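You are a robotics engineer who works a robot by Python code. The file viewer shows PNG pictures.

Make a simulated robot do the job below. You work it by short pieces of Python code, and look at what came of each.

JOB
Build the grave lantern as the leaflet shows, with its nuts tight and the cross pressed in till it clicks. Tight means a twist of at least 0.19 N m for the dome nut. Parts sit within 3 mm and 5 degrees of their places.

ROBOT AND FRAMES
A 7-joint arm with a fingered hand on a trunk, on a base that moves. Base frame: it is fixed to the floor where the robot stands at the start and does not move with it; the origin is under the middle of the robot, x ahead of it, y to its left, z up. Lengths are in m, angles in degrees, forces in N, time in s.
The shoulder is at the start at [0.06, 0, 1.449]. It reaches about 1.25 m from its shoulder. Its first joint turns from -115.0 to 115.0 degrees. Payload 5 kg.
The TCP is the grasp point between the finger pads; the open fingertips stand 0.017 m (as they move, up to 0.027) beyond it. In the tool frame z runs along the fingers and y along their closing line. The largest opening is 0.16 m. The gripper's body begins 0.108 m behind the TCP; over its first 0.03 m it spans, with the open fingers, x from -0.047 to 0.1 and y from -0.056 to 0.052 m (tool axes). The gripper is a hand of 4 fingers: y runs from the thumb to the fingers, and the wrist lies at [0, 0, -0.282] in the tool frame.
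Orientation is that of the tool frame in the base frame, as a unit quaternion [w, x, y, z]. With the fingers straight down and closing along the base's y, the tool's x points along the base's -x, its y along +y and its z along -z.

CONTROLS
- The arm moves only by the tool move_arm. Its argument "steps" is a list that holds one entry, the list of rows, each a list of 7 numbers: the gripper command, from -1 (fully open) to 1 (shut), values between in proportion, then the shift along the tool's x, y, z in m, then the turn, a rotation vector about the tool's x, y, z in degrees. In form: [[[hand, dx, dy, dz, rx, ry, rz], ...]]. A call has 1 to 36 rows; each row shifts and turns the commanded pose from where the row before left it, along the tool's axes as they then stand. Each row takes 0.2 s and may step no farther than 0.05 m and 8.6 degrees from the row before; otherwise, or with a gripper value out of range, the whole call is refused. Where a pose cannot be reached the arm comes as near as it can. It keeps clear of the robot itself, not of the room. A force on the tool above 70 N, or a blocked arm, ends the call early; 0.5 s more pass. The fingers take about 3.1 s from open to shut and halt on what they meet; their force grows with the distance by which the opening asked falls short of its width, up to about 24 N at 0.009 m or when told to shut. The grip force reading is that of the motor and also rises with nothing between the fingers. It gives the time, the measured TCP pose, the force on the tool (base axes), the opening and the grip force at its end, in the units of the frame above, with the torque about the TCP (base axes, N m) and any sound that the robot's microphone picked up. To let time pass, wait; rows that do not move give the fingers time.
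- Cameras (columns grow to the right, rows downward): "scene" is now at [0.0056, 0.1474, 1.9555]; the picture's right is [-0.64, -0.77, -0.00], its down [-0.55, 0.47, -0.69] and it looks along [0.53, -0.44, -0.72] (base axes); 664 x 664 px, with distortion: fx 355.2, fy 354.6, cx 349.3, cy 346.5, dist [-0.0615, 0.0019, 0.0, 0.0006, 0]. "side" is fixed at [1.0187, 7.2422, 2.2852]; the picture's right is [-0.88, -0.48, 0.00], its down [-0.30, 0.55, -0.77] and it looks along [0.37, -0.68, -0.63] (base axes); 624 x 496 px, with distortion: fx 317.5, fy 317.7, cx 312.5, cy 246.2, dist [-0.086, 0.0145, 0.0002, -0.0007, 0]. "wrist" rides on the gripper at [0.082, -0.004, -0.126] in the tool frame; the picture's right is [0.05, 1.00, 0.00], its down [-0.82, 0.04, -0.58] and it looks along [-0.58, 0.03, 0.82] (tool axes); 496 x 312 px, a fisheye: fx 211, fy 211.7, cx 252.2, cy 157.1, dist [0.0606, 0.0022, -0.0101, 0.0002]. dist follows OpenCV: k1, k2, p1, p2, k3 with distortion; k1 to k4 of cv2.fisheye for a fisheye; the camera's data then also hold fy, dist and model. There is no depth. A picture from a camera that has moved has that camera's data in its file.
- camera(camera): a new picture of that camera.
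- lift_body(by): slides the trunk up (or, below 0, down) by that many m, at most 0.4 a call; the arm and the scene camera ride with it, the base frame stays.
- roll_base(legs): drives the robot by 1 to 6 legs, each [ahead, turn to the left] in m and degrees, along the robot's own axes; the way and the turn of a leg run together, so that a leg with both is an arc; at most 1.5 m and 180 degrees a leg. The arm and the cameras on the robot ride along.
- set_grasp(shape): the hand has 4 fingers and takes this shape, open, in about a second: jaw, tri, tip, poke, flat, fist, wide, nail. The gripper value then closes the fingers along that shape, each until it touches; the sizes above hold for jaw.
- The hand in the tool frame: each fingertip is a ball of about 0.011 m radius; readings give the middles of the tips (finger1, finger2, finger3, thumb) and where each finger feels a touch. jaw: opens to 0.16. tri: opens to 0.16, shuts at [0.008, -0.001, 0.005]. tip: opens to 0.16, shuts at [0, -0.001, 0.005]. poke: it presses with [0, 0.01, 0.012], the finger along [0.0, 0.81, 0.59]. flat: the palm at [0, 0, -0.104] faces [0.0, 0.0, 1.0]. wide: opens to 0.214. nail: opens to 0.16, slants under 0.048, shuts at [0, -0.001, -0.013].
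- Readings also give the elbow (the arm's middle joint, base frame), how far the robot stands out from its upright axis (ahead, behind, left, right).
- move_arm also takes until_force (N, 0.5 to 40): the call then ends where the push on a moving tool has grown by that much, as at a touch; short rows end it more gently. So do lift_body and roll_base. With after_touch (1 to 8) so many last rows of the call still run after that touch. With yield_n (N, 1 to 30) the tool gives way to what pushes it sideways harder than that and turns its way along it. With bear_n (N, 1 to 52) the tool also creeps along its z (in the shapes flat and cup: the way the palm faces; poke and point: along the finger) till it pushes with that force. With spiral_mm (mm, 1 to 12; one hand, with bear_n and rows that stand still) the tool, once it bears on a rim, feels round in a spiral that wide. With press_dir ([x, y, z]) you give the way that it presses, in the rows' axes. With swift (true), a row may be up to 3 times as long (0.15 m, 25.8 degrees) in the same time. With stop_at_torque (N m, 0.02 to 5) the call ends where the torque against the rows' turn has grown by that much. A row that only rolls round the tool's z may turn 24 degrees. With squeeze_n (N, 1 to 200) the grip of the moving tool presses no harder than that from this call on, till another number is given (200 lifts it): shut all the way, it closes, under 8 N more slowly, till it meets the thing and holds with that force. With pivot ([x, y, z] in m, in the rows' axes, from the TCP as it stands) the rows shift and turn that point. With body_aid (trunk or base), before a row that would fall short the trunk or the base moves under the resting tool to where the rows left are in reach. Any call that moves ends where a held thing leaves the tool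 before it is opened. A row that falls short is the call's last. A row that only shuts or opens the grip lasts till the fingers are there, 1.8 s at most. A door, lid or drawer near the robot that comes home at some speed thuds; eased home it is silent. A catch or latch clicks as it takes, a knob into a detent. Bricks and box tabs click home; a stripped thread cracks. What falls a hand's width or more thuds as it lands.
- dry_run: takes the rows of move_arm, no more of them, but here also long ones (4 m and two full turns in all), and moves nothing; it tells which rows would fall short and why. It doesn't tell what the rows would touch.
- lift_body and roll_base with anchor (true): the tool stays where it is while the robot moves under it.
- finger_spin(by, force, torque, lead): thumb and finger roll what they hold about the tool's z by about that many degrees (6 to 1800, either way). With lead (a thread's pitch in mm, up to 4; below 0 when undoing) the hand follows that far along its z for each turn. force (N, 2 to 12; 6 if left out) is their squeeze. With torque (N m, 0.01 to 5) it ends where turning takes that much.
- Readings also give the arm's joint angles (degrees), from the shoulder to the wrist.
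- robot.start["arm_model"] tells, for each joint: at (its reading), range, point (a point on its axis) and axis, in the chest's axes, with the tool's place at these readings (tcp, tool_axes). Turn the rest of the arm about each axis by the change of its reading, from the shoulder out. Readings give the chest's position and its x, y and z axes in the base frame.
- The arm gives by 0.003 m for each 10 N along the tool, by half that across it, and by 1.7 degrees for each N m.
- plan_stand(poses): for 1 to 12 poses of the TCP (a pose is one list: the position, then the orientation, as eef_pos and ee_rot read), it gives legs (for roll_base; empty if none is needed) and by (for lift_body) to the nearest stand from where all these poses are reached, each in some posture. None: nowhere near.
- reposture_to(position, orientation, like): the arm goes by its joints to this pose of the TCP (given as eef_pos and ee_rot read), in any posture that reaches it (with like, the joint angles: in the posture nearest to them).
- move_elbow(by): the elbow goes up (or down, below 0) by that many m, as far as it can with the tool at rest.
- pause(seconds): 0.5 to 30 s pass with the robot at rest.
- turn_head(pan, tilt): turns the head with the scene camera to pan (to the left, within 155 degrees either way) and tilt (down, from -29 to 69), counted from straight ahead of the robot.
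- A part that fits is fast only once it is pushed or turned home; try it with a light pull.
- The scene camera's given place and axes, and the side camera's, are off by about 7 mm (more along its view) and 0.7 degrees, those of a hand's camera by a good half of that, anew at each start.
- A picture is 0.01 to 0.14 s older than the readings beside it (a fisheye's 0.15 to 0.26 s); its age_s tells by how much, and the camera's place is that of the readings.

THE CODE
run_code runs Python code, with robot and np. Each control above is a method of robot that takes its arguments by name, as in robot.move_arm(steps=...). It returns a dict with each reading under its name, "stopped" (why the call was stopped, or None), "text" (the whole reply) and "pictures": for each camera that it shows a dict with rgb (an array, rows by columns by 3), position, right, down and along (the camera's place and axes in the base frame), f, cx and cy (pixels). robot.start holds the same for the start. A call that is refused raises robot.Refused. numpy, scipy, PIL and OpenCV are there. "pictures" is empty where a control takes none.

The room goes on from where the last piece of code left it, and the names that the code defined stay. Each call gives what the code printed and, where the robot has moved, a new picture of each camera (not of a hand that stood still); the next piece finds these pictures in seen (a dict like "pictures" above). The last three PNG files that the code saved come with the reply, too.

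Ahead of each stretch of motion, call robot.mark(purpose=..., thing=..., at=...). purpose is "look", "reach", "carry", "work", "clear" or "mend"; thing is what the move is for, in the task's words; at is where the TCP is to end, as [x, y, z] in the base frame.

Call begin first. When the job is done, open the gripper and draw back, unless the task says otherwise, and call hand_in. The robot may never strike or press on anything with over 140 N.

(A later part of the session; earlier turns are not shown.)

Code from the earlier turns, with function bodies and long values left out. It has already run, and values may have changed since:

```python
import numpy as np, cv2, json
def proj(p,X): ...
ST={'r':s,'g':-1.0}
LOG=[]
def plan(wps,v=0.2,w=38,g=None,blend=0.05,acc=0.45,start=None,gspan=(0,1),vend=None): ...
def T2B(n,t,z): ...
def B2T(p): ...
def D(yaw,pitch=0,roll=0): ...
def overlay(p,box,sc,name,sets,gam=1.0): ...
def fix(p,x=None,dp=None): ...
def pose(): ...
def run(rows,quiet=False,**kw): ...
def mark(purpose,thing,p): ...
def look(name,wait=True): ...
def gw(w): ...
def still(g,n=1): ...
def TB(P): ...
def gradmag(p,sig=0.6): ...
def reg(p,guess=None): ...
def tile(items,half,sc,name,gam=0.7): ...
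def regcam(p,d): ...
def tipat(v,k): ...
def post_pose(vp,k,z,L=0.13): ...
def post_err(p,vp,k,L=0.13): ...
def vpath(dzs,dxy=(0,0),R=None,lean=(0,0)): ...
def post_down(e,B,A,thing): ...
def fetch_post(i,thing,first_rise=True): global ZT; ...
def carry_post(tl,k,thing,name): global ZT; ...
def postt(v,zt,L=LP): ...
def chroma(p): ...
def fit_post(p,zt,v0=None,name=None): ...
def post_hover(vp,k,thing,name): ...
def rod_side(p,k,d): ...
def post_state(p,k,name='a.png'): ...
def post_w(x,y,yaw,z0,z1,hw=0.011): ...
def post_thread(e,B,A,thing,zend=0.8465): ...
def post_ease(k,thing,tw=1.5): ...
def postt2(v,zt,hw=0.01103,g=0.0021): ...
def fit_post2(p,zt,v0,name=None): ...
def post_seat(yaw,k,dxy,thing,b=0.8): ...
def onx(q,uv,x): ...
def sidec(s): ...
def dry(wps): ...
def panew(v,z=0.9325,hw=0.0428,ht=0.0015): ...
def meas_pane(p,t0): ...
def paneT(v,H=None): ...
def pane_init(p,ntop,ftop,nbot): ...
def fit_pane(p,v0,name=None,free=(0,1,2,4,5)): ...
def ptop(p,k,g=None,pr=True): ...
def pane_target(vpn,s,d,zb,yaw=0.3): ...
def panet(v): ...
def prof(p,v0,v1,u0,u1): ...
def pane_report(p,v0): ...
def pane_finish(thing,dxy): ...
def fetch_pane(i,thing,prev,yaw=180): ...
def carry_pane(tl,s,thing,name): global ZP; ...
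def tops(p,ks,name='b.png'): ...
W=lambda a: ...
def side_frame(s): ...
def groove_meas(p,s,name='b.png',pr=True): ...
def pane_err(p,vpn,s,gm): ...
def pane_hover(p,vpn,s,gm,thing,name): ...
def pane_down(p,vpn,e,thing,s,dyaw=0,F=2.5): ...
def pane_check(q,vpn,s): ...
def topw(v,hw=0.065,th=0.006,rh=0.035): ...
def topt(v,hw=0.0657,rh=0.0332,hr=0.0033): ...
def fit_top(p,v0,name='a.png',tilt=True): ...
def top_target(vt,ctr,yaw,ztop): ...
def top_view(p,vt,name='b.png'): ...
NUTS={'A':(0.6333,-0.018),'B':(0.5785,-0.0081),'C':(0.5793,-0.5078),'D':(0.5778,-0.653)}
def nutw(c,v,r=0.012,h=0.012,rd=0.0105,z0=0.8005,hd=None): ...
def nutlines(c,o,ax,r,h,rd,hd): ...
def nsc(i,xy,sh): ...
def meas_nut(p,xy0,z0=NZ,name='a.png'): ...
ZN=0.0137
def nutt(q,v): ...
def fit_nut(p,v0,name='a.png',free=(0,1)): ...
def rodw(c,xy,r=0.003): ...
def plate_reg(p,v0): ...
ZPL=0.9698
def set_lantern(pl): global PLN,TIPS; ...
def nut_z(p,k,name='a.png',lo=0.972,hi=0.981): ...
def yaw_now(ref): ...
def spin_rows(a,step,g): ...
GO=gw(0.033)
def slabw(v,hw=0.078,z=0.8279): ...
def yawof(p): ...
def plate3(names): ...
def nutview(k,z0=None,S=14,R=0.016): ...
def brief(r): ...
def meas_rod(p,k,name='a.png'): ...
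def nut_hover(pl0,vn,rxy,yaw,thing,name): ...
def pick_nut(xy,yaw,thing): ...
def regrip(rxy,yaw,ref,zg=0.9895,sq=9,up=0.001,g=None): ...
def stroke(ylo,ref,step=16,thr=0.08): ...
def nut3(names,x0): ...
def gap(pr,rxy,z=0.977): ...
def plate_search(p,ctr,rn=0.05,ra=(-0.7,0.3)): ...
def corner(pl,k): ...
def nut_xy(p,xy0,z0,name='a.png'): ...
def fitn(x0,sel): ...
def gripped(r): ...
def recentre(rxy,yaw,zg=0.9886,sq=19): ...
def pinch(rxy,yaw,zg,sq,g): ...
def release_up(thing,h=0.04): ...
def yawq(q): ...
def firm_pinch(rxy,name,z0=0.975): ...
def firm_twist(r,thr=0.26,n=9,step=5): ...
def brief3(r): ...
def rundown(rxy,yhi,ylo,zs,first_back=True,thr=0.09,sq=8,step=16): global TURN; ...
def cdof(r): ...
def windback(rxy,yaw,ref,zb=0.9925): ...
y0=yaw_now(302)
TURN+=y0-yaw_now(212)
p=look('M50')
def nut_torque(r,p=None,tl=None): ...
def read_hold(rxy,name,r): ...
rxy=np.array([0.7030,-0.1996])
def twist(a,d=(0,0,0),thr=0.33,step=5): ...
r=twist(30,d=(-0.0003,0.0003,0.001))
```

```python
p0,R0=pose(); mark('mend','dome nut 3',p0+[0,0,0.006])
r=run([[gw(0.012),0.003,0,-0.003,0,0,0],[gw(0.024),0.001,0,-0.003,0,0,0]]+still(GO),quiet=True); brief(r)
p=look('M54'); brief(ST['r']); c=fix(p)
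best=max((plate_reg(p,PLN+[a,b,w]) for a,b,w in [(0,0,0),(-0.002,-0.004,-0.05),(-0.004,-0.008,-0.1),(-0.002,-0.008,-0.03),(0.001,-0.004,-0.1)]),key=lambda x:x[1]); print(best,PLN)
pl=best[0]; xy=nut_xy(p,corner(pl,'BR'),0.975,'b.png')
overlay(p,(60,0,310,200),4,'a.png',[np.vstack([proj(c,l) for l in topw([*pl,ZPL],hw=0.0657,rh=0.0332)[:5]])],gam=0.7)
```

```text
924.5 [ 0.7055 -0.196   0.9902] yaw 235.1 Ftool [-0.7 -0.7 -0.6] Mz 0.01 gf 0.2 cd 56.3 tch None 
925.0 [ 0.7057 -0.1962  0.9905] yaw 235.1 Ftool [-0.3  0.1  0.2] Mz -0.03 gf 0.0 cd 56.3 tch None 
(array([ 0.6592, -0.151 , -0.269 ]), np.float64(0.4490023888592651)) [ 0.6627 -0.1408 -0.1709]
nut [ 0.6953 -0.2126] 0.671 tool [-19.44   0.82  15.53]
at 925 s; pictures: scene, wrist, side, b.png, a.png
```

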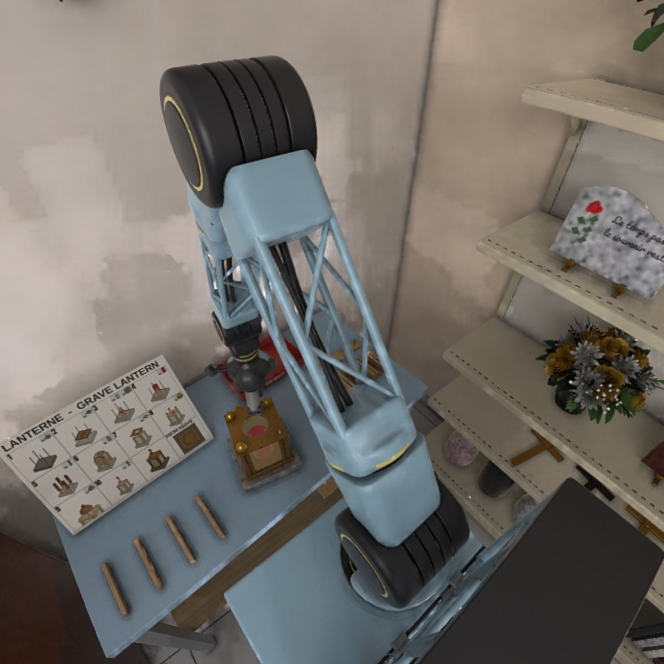

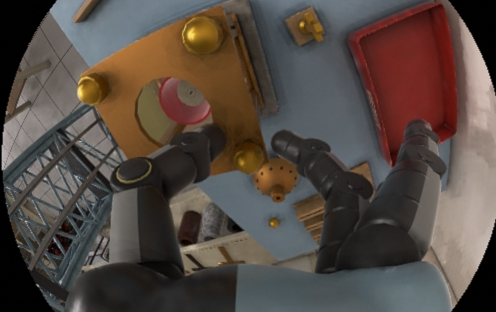

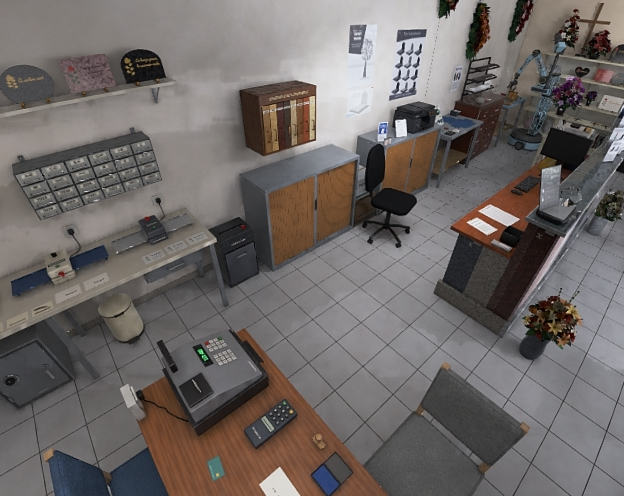

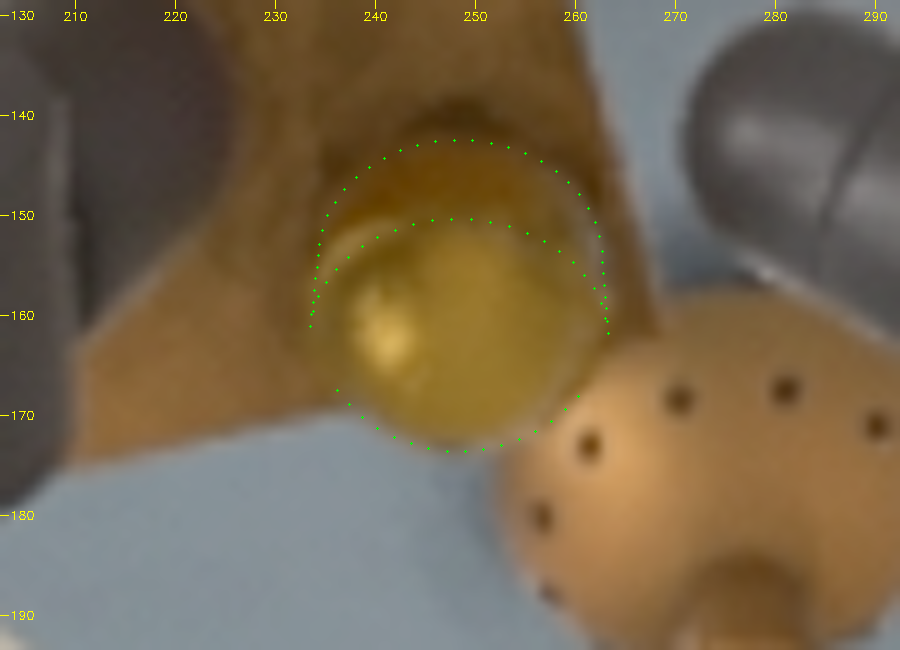

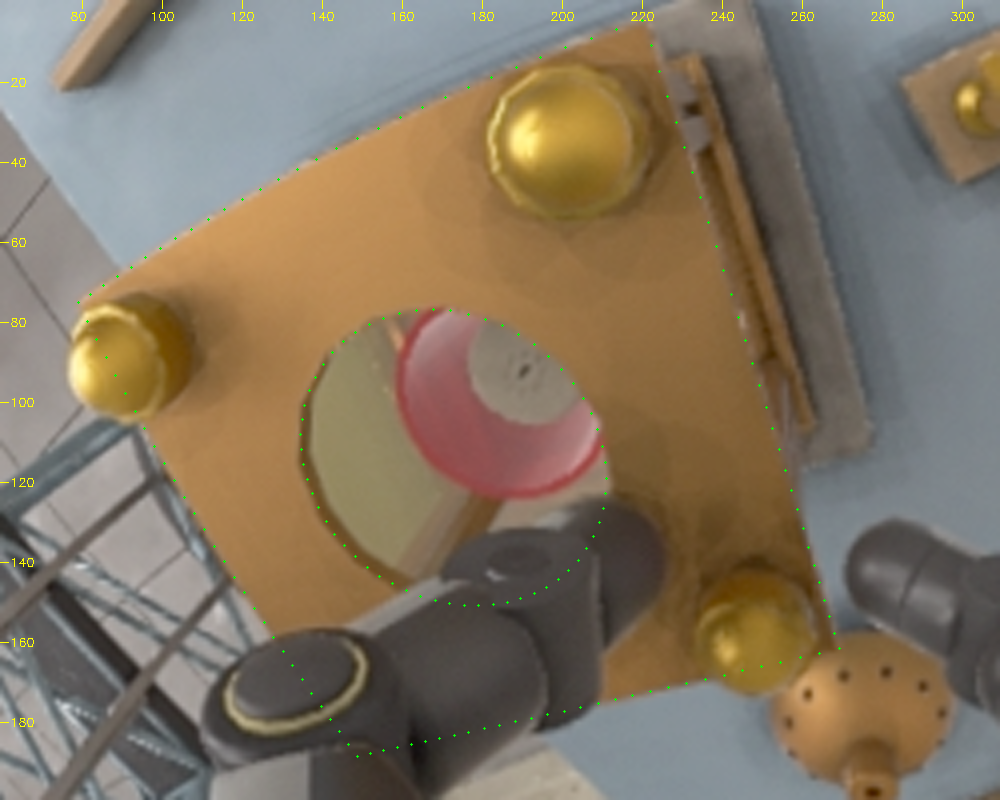

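```python
set_lantern(pl); RXY3=xy.copy()
xyC=np.array(NUTS['C']); Rt=D(180); p0,R0=pose(); mark('reach','dome nut 4',T2B(*xyC,0.8186))
wps=[(p0+[0,0,0.05],R0),(T2B(0.60,-0.44,0.99),D(192)),(T2B(*xyC,0.92),Rt),(T2B(*xyC,0.858),Rt)]
r=run(plan(wps,v=0.2,w=40,blend=[0.025,0.06,0.03],g=gw(0.034)),squeeze_n=9)
p=look('M55'); xyC2,s=meas_nut(p,xyC)
tFR=corner(PLN,'FR'); print(tFR)
print(dry([(T2B(*xyC,1.0),Rt),(T2B(*tFR,1.02),D(205)),(T2B(*tFR,0.99),D(205)),(T2B(*tFR,0.99),D(120)),(T2B(*tFR,0.99),D(60)),(T2B(*tFR,0.99),D(45)),(T2B(*tFR,0.99),D(30))])['text'])
```

```text
t 928.5 ntz [ 0.5801 -0.5082  0.8585] ypr [-179.98   -0.1    -0.12] F [ 0.5  0.3 -1.2] M [ 0.03 -0.    0.01] w 0.0323 gf 0.0 q [36.1, 46.9, -5.6, 122.1, 21.3, 11.9, 26.1]  
nut [ 0.5792 -0.5069] 0.761 tool [-1.35 -1.51 53.6 ]
[ 0.5981 -0.1857]
every row is in reach
fingertips at the last pose, as now bent (base frame): [[0.457, -0.242, 1.004], [0.508, -0.33, 0.982], [0.516, -0.229, 1.004], [0.52, -0.385, 0.985]]
at 929 s; pictures: scene, wrist, side, a.png
```

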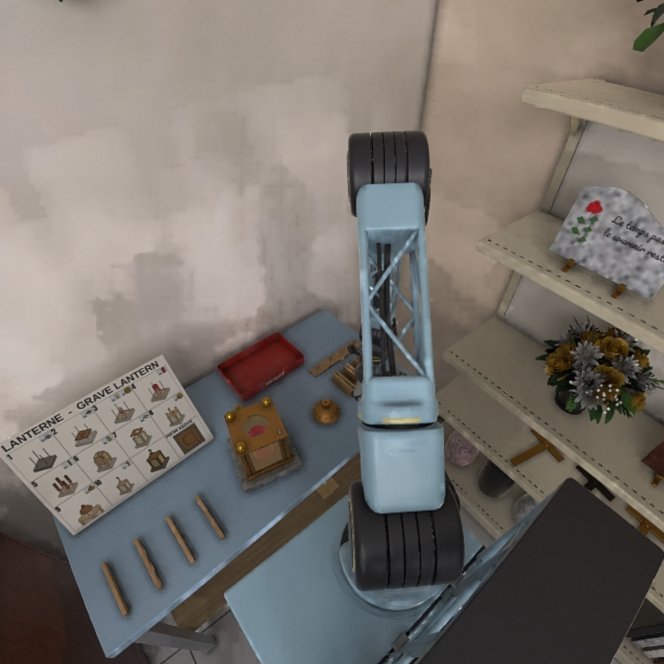

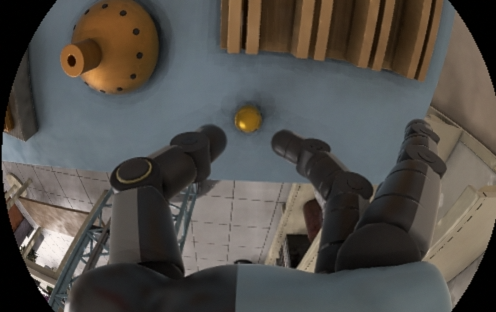

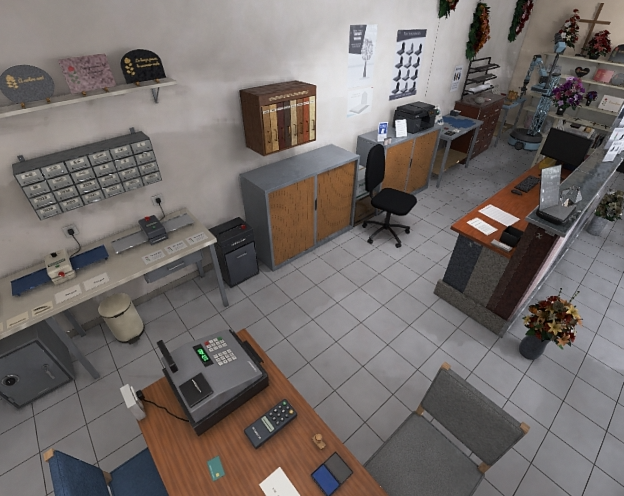

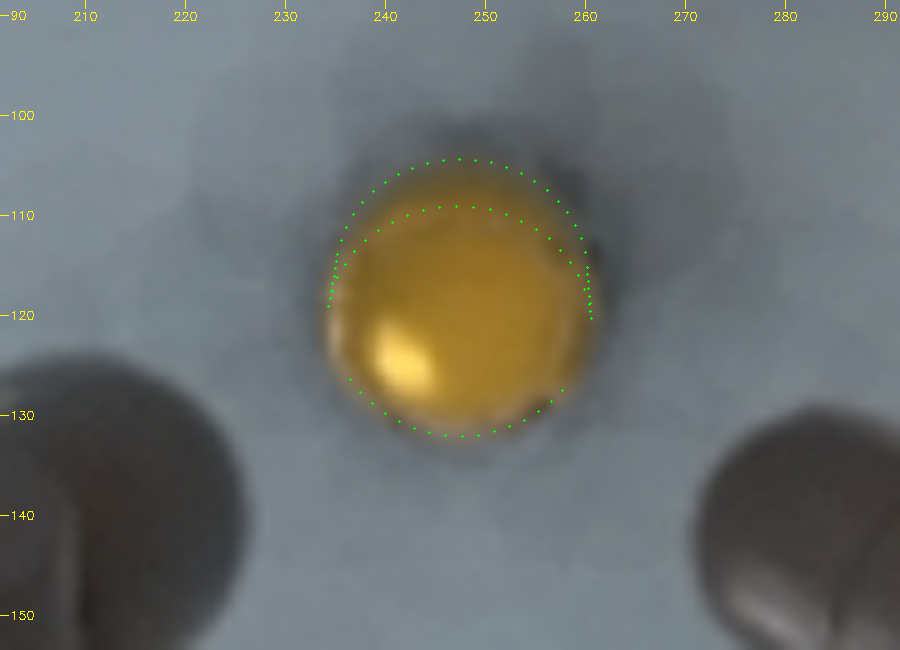

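```python
def pick_nut(xy,yaw,thing):
    Rt=D(yaw); pt=T2B(*xy,0.8184)-Rt@np.array([0,0.0003,0]); mark('reach',thing,pt)
    run(plan([(pt+[0,0,0.012],Rt),(pt,Rt)],v=0.07,acc=0.15,w=5,blend=0.006,g=gw(0.031)))
    return run(still(gw(0.008)),squeeze_n=8)
r=pick_nut(xyC2,180,'dome nut 4')
if gripped(r):
    p0,R0=pose(); mark('carry','dome nut 4',T2B(*tFR,0.992))
    wps=[(p0+[0,0,0.10],D(181)),(T2B(0.585,-0.36,1.035),D(195)),(T2B(*tFR,1.045),D(206)),(T2B(*tFR,1.019),D(207))]
    r=run(plan(wps,v=0.2,w=40,blend=[0.05,0.07,0.02],acc=0.35))
    p=look('M56'); vn,s=fit_nut(p,[0,0,ZN,0,0],'b.png'); rxy,hp,pl0=meas_rod(p,'FR')
```

```text
t 930.5 ntz [ 0.5792 -0.5064  0.8186] ypr [179.99   0.08   0.03] F [-1.5  0.9  2.5] M [0.14 0.   0.06] w 0.031 gf 0.0 q [37.0, 51.5, -4.2, 120.8, 21.8, 8.4, 25.8]  
   | touch: [-, -, -, [0.0015, -0.0322, 0.0183]]
t 931.2 ntz [ 0.5796 -0.5064  0.819 ] ypr [179.99   0.08   0.06] F [1.  1.3 4.8] M [0.05 0.02 0.03] w 0.0167 gf 6.2 q [37.0, 51.4, -4.2, 120.8, 21.8, 8.4, 25.8]  
   | mean force: [-0.52, 0.86, 3.97]
   | touch: [-, [0.0014, 0.0131, 0.0113], -, [-0.0004, -0.0204, 0.0135]]
t 934.9 ntz [ 0.5978 -0.1849  1.0167] ypr [-152.81    0.33   -0.31] F [ 0.3 -0.3  0.1] M [0.01 0.03 0.02] w 0.0191 gf 8.0 q [-5.8, 21.2, -9.5, 141.5, 11.1, 18.3, 46.2]  
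   | touch: [-, [0.0009, 0.0106, 0.0061], -, [-0.0012, -0.0113, 0.0034]]
nut in tool [ 0.45 -1.29 13.7   0.    0.  ] 0.42
rod [ 0.5984 -0.1854] 0.359 plate hole [ 0.5969 -0.1861] tips [ 0.596  -0.1865  0.9832] plate [ 0.6582 -0.1509 -0.2652] 0.472
at 935 s; pictures: scene, wrist, side, b.png, a.png
```

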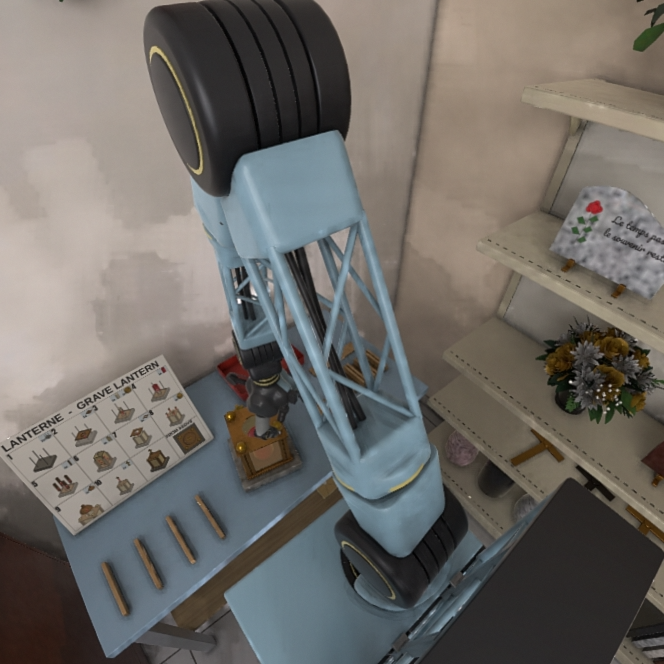

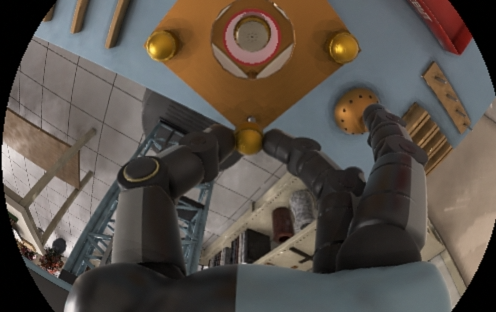

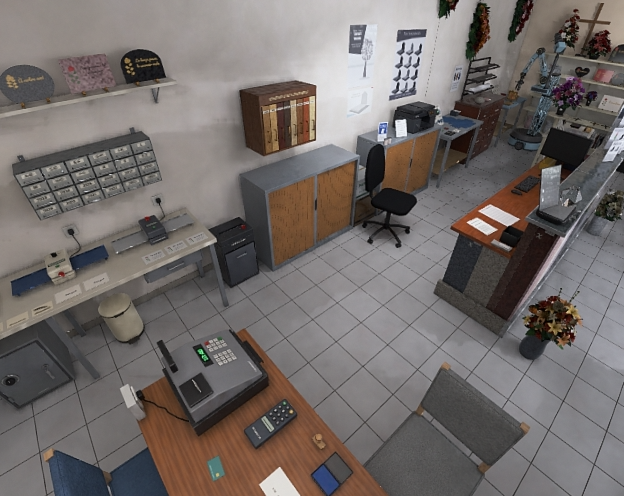

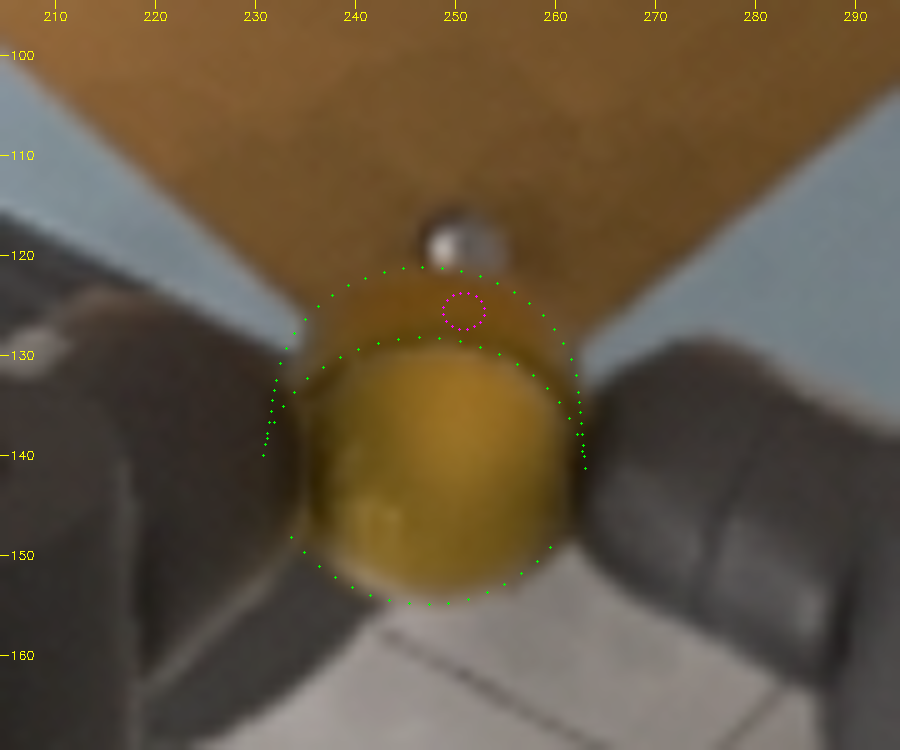

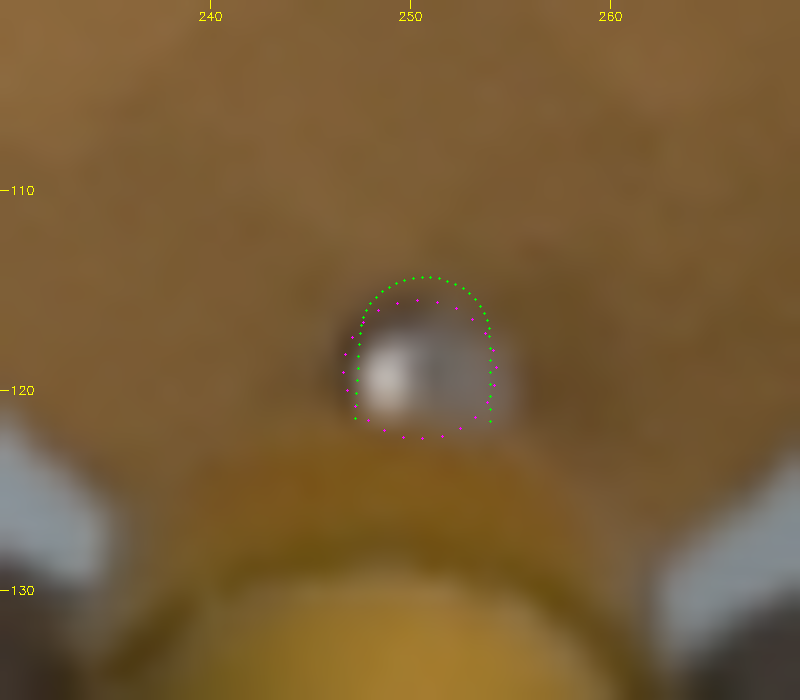

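```python
rxy=np.array([0.5968,-0.1865]); vn=np.array([0.0004,-0.0006,ZN,0,0])
q,vn2,e=nut_hover(pl0,vn,rxy,207,'dome nut 4','M57')
print([ (np.array(r['touch'][1])+np.array(r['touch'][3]))/2*1e3 for r in LOG[-4:] if r.get('touch')])
fit_nut(q,vn2,None,free=(0,1,3,4))
```

```text
t 936.5 ntz [ 0.5967 -0.1873  1.0037] ypr [-152.94    0.05    0.11] F [-0.  -0.9 -0.2] M [ 0.01  0.04 -0.02] w 0.0191 gf 8.1 q [-5.0, 22.7, -8.8, 142.0, 11.7, 15.8, 45.4]  
   | touch: [-, [0.0007, 0.0111, 0.0058], -, [-0.0011, -0.0124, 0.0048]]
nut in tool [ 0.23 -0.92 13.7   0.    0.  ] 0.388
plate shift [ 0.6  -0.34] 0.447 nut base [ 0.5959 -0.187   0.9851] err [1.54 0.15]
[array([-0.15, -0.35,  4.75]), array([-0.2 , -0.55,  5.05]), array([-0.2 , -0.65,  5.3 ]), array([ 0.3 , -0.3 ,  4.85])]
nut in tool [ 0.65 -0.81 13.7  -1.19  2.57] 0.395
at 937 s; pictures: scene, wrist, side, a.png
```

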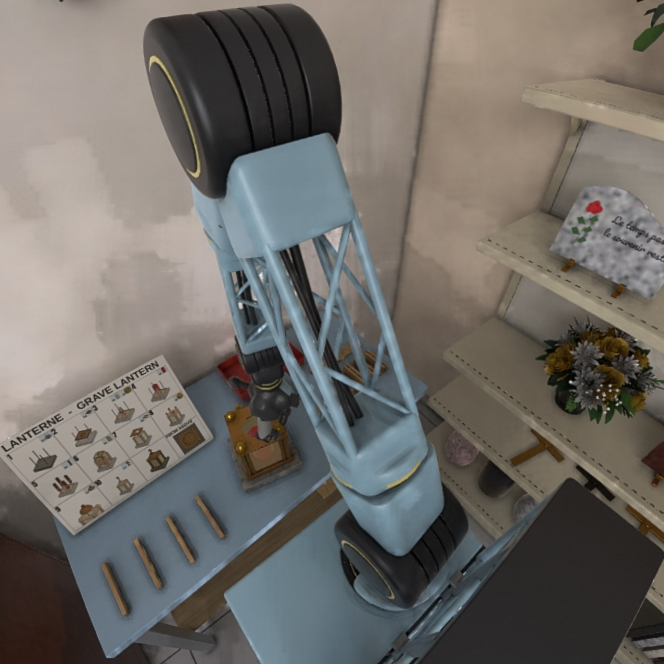

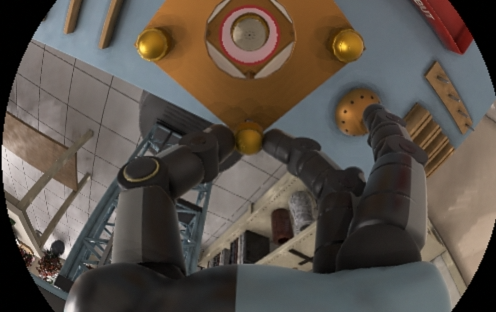

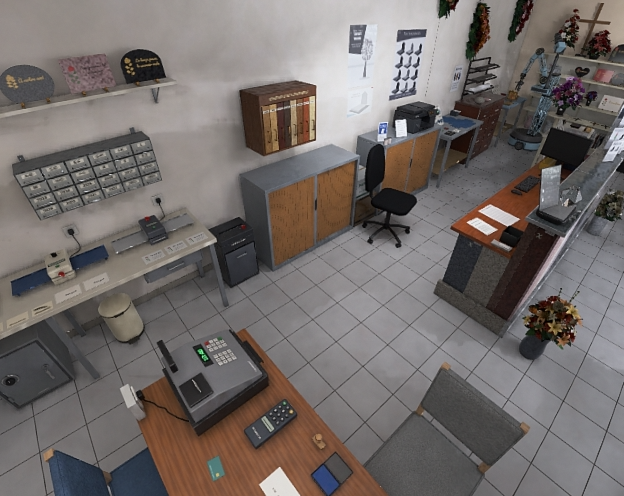

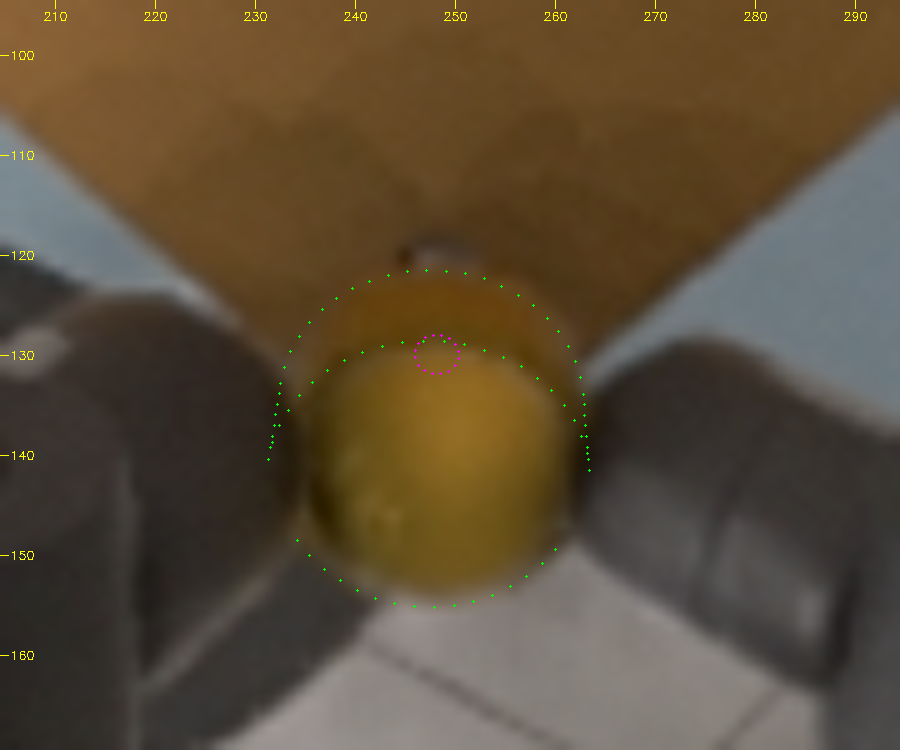

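```python
import inspect
print(pose(), e, rxy, ST)
```

```text
(array([ 0.5115, -0.3591,  1.0037]), array([[ 0.9862,  0.1654, -0.001 ],
       [ 0.1654, -0.9862, -0.0046],
       [-0.0018,  0.0043, -1.    ]])) [0.0015 0.0001] [ 0.5968 -0.1865] {'r': {'stopped': None, 'text': 'time_s: 937.0\neef_pos: [0.5117, -0.3593, 1.0029]\nee_rot: [0.003, 0.997, 0.083, -0.001]\ncontact_force: [-0.5, 0.8, -1.1]\nmean force: [0.12, -0.36, -0.86]\nmoment: [0.0, 0.0, -0.03]\nwidth: 0.0191\ngripper_force: 8.3\nshape: tip\nfingertips: [[0.0302, 0.0945, 0.0039], [-0.0006, 0.0194, 0.0063], [-0.0301, 0.095, 0.0039], [-0.0001, -0.0223, 0.0042]]\ntouch: [-, [0.0015, 0.0113, 0.0061], -, [-0.0009, -0.0119, 0.0036]]\njoint angles: [-4.9, 22.7, -8.8, 142.0, 11.7, 15.8, 45.4]\nelbow: [0.3708, -0.2709, 1.7203]\ntrunk travel left (down, up): [-0.628, 0.362]\nrobot x, y, heading: [0.0932, -0.1811, -20.6]\nstands out: [0.55, 0.31, 0.35, 0.35]\nchest position: [0.0935, -0.1775, 1.2734]\nchest axes: [[0.9359, -0.3523, -0.0001], [0.3523, 0.9359, -0.0001], [0.0001, 0.0, 1.0]]\nhead pan, tilt: [-40.1, 46.4]', 'time_s': 937.0, 'eef_pos': [0.5117, -0.3593, 1.0029], 'ee_rot': [0.003, 0.997, 0.083, -0.001], 'contact_force': [-0.5, 0.8, -1.1], 'mean force': [0.12, -0.36, -0.86], 'moment': [0.0, 0.0, -0.03], 'width': 0.0191, 'gripper_force': 8.3, 'shape': 'tip', 'fingertips': [[0.0302, 0.0945, 0.0039], [-0.0006, 0.0194, 0.0063], [-0.0301, 0.095, 0.0039], [-0.0001, -0.0223, 0.0042]], 'touch': [None, [0.0015, 0.0113, 0.0061], None, [-0.0009, -0.0119, 0.0036]], 'joint angles': [-4.9, 22.7, -8.8, 142.0, 11.7, 15.8, 45.4], 'elbow': [0.3708, -0.2709, 1.7203], 'trunk travel left (down, up)': [-0.628, 0.362], 'robot x, y, heading': [0.0932, -0.1811, -20.6], 'stands out': [0.55, 0.31, 0.35, 0.35], 'chest position': [0.0935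, -0.1775, 1.2734], 'chest axes': [[0.9359, -0.3523, -0.0001], [0.3523, 0.9359, -0.0001], [0.0001, 0.0, 1.0]], 'head pan, tilt': [-40.1, 46.4], 'pictures': {}}, 'g': 0.9}
at 937 s; pictures: none, as the robot has not moved
```

```python
p0,R0=pose(); mark('carry','dome nut 4',p0+T2B(e[0]*0.9,e[1]*0.9,-0.0112))
r=run(vpath([0.0003,0.0007]+[0.0012]*11,dxy=e*0.9),until_force=3,quiet=True); brief(r)
q=look('M58'); brief(ST['r']); print(ST['r']['mean force'])
v,sc=fit_nut(q,vn2,'a.png'); print(v,sc)
```

```text
940.4 [ 0.5982 -0.1875  0.9917] yaw 207.1 Ftool [-0.   0.2 -1.3] Mz 0.01 gf 7.9 cd 41.3 tch ([0.0006, 0.0099, 0.006], [-0.0004, -0.0121, 0.004]) stopped in row 13: the force on the tool changed by as much as was asked; the commanded pose now lies on the row's line, as far along as the tool got
940.9 [ 0.598  -0.1875  0.9916] yaw 207.1 Ftool [ 0.   0.3 -1.2] Mz 0.03 gf 7.8 cd 41.3 tch ([0.0003, 0.0111, 0.0065], [-0.0014, -0.012, 0.0041]) 
[-0.55, -0.25, 1.18]
nut in tool [ 0.27 -0.88 13.7   0.    0.  ] 0.393
[ 0.0003 -0.0009  0.0137  0.      0.    ] 0.3926795864929191
at 941 s; pictures: scene, wrist, side, a.png
```

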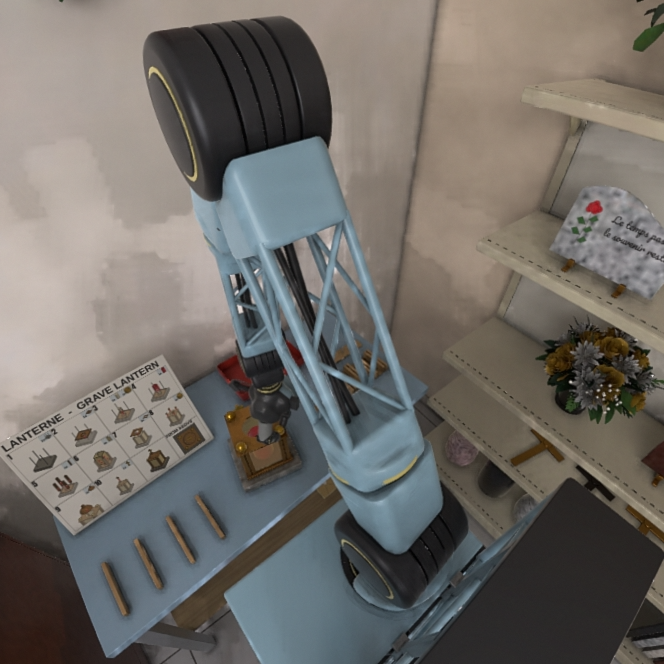

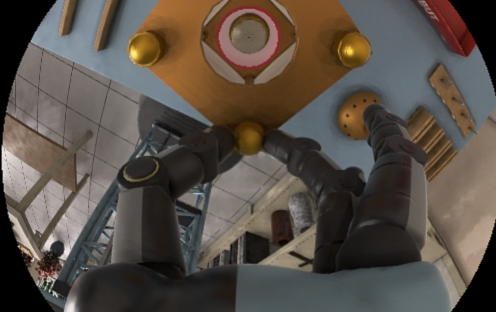

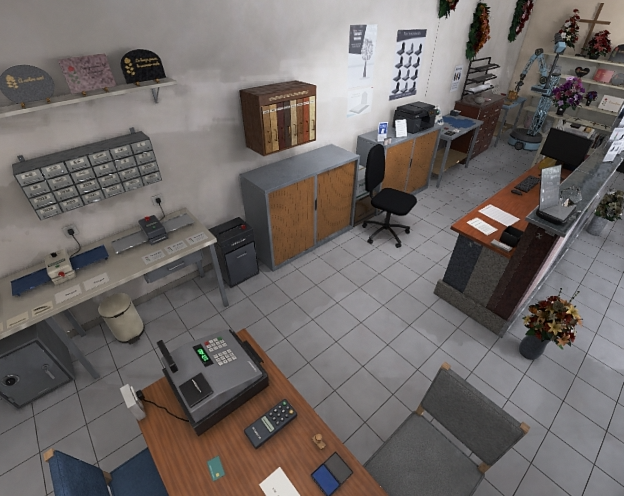

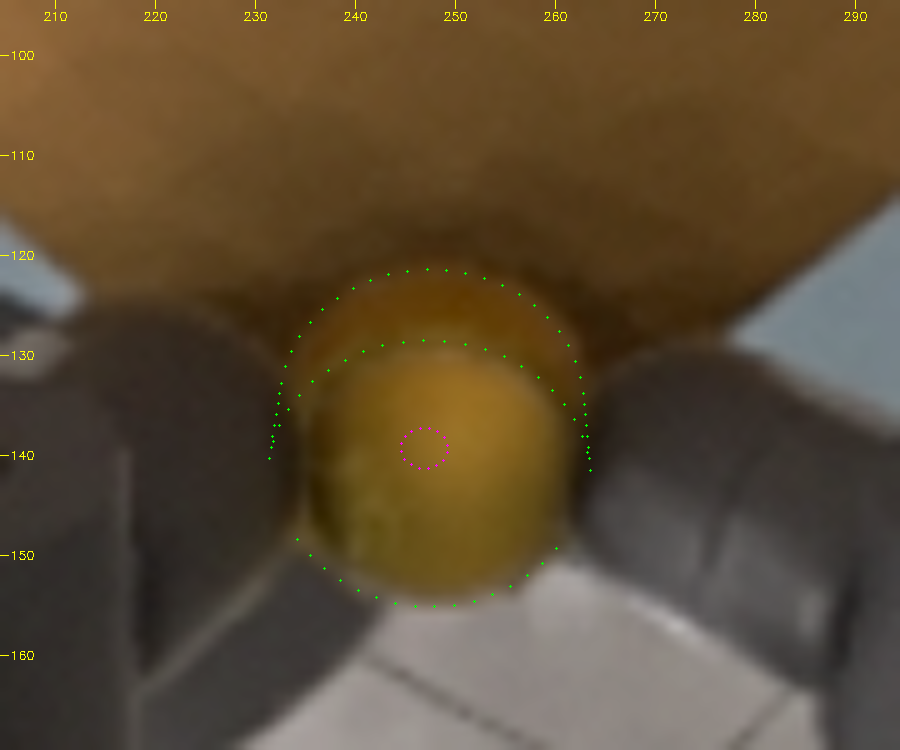

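```python
B=B2T(q['tp']+q['tR']@np.array(v[:3])); print(B, B2T(q['tp']))
TURN=0
mark('work','dome nut 4',T2B(*rxy,0.989))
y0=yaw_now(207); r=stroke(30,207,step=13,thr=0.07); TURN+=y0-yaw_now(120); print(TURN)
q=look('M59'); xy=nut_xy(q,rxy,0.9775,'a.png')
```

```text
[ 0.5978 -0.1867  0.9779] [ 0.598  -0.1875  0.9916]
944.4 [ 0.5976 -0.1875  0.992 ] yaw 389.8 Ftool [-2.3  2.5  0.6] Mz -0.02 gf 8.0 cd 41.2 tch ([-0.0004, 0.012, 0.0057], [0.0006, -0.0117, 0.0047]) 
177.33008446469344
nut [ 0.5982 -0.1863] 0.456 tool [-1.    0.37 15.07]
at 945 s; pictures: scene, wrist, side, a.png
```

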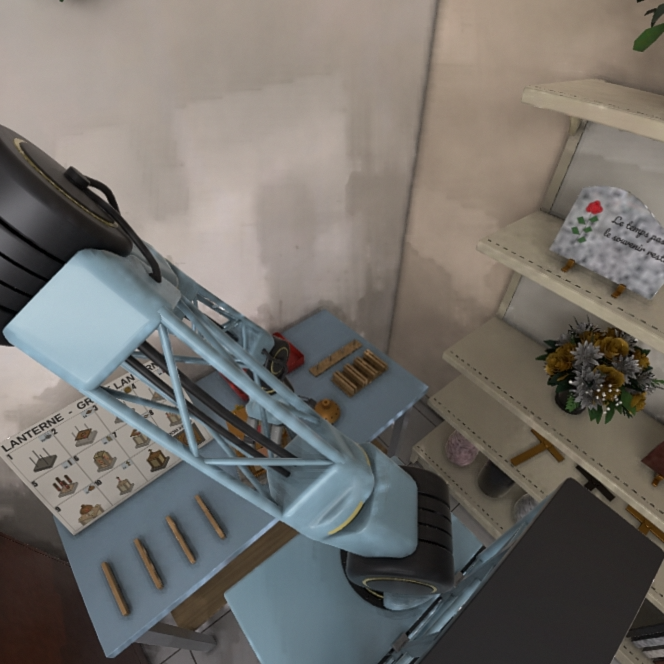

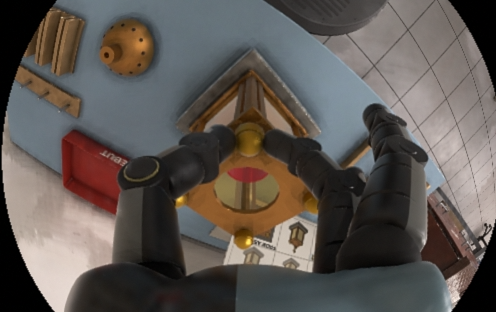

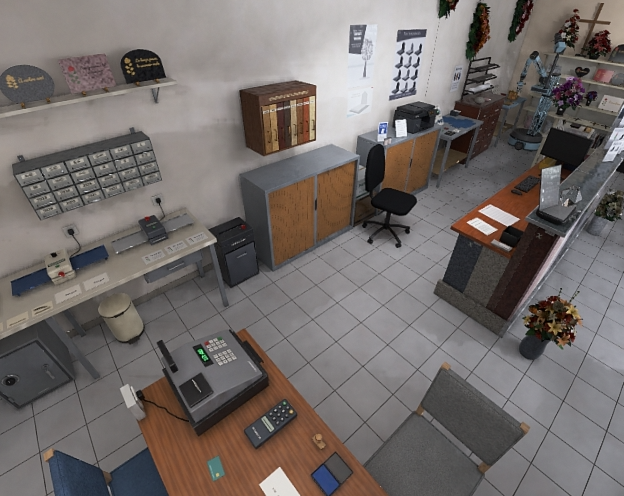

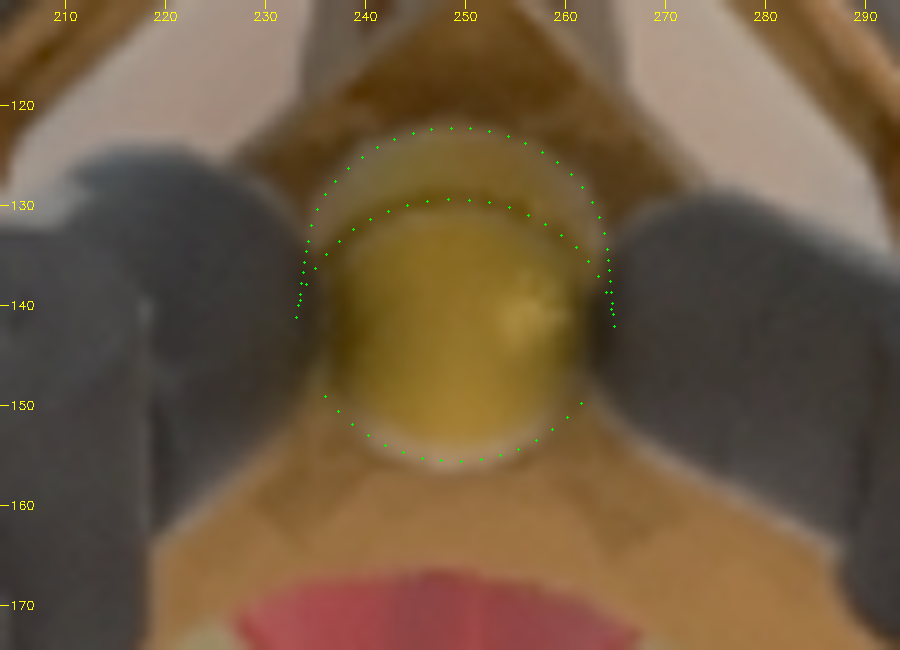

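```python
rxy=np.array([0.5979,-0.1866])
mark('work','dome nut 4',T2B(*rxy,0.990))
r=rundown(rxy,207,30,[0.9908,0.9905,0.9902],thr=0.07,sq=8); print(TURN)
q=look('M60'); xy=nut_xy(q,rxy,0.9765,'a.png')
```

```text
951.6 [ 0.5979 -0.1867  0.9903] yaw 207.0 Ftool [-0.5  0.8 -0.3] Mz -0.02 gf 8.2 cd 42.8 tch ([0.0004, 0.0116, 0.0058], [0.0007, -0.0108, 0.0032]) 
954.7 [ 0.5985 -0.1868  0.9899] yaw 390.0 Ftool [ 1.7  0.1 -0.1] Mz 0.0 gf 7.8 cd 42.8 tch ([-0.0011, 0.012, 0.0056], [0.0012, -0.0117, 0.0038]) 
961.0 [ 0.5981 -0.1866  0.9907] yaw 207.0 Ftool [-0.8 -0.9  0.4] Mz -0.01 gf 7.5 cd 42.1 tch ([-0.0007, 0.0117, 0.0068], [0.001, -0.0126, 0.0044]) 
964.2 [ 0.5983 -0.1866  0.9907] yaw 389.8 Ftool [-0.   0.6  0.3] Mz 0.03 gf 7.9 cd 42.1 tch ([-0.0011, 0.0131, 0.0065], [0.0017, -0.0117, 0.0042]) 
970.6 [ 0.5979 -0.1867  0.9902] yaw 207.4 Ftool [0.1 0.  0.7] Mz 0.05 gf 8.2 cd 42.6 tch ([-0.0013, 0.011, 0.006], [0.0033, -0.0133, 0.004]) 
973.7 [ 0.5976 -0.1866  0.9909] yaw 389.5 Ftool [ 0.2  0.7 -0.4] Mz 0.0 gf 8.1 cd 42.4 tch ([-0.0003, 0.0127, 0.0062], [0.0012, -0.0116, 0.0051]) 
709.4049077966588
nut [ 0.5976 -0.1861] 0.461 tool [-0.18  0.13 14.44]
at 974 s; pictures: scene, wrist, side, a.png
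```

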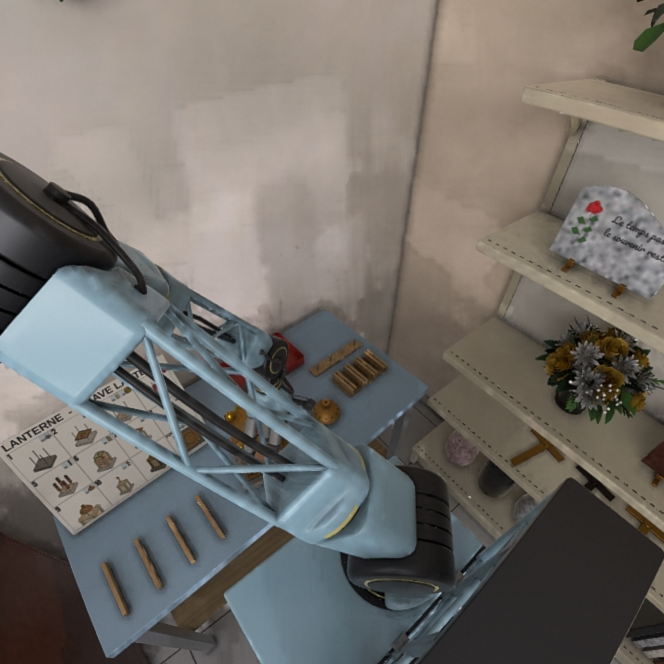

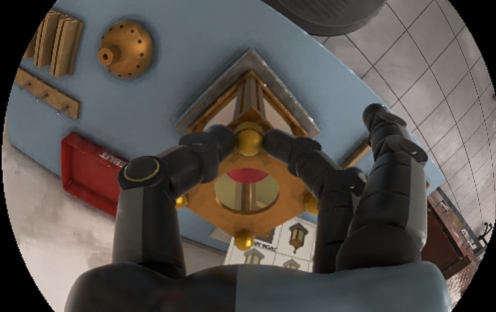

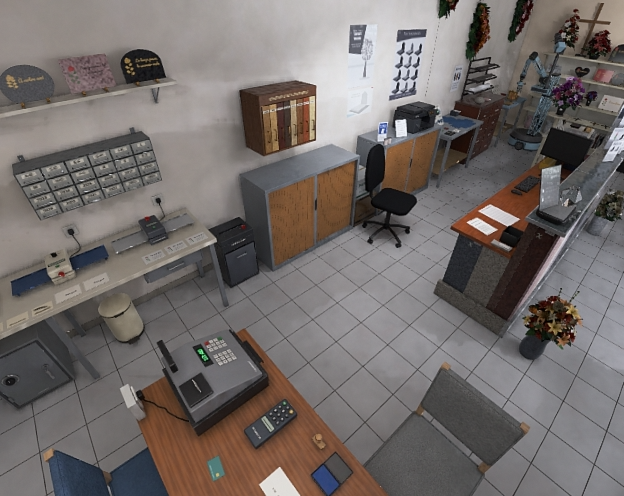

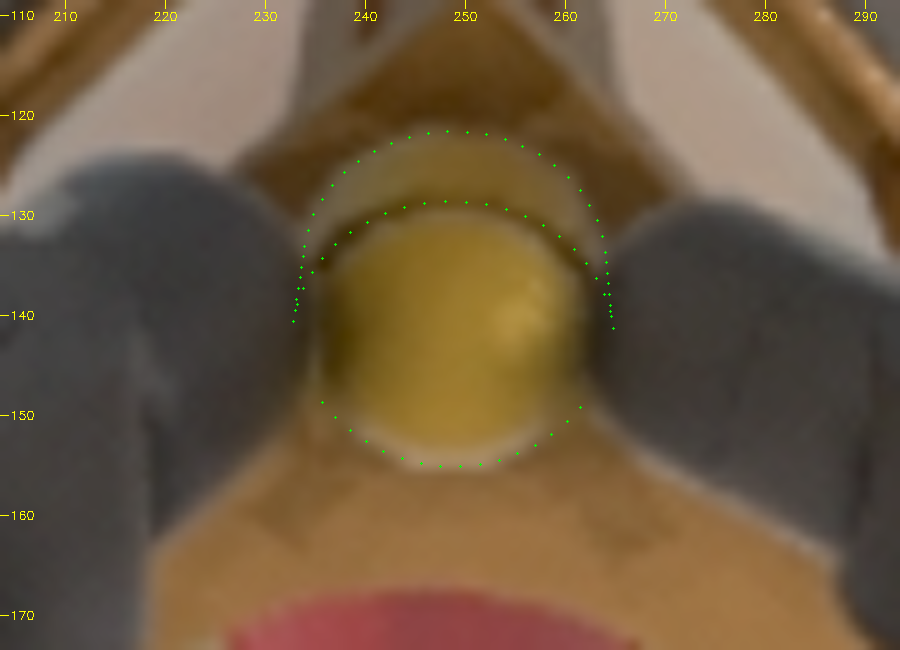

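```python
rxy=np.array([0.5978,-0.1864])
mark('work','dome nut 4',T2B(*rxy,0.989))
r=rundown(rxy,207,30,[0.9899,0.9896,0.9893,0.9891],thr=0.07,sq=8); print(TURN)
q=look('M61'); xy=nut_xy(q,rxy,0.9755,'a.png')
```

```text
980.1 [ 0.5979 -0.1867  0.9903] yaw 207.1 Ftool [ 1.2  0.4 -0.3] Mz 0.04 gf 7.2 cd 42.1 tch ([-0.0007, 0.012, 0.0063], [0.002, -0.0117, 0.0039]) 
983.2 [ 0.5983 -0.1867  0.99  ] yaw 389.5 Ftool [ 0.1  1.5 -1.7] Mz 0.01 gf 8.1 cd 42.1 tch ([-0.0011, 0.0121, 0.0058], [0.0022, -0.0125, 0.004]) 
989.3 [ 0.5977 -0.1863  0.9899] yaw 207.7 Ftool [-0.7  2.2  0.7] Mz 0.06 gf 8.2 cd 44.0 tch ([-0.0011, 0.013, 0.0051], [0.0014, -0.0108, 0.0043]) 
992.4 [ 0.5978 -0.1852  0.991 ] yaw 389.5 Ftool [-1.1 -2.3 -0. ] Mz 0.04 gf 3.7 cd 41.5 tch ([-0.0011, 0.0105, 0.0062], [0.0013, -0.013, 0.0058]) 
1065.1873838617885
nut [ 0.5982 -0.1859] 0.458 tool [ 0.21 -1.1  15.44]
at 993 s; pictures: scene, wrist, side, a.png
```

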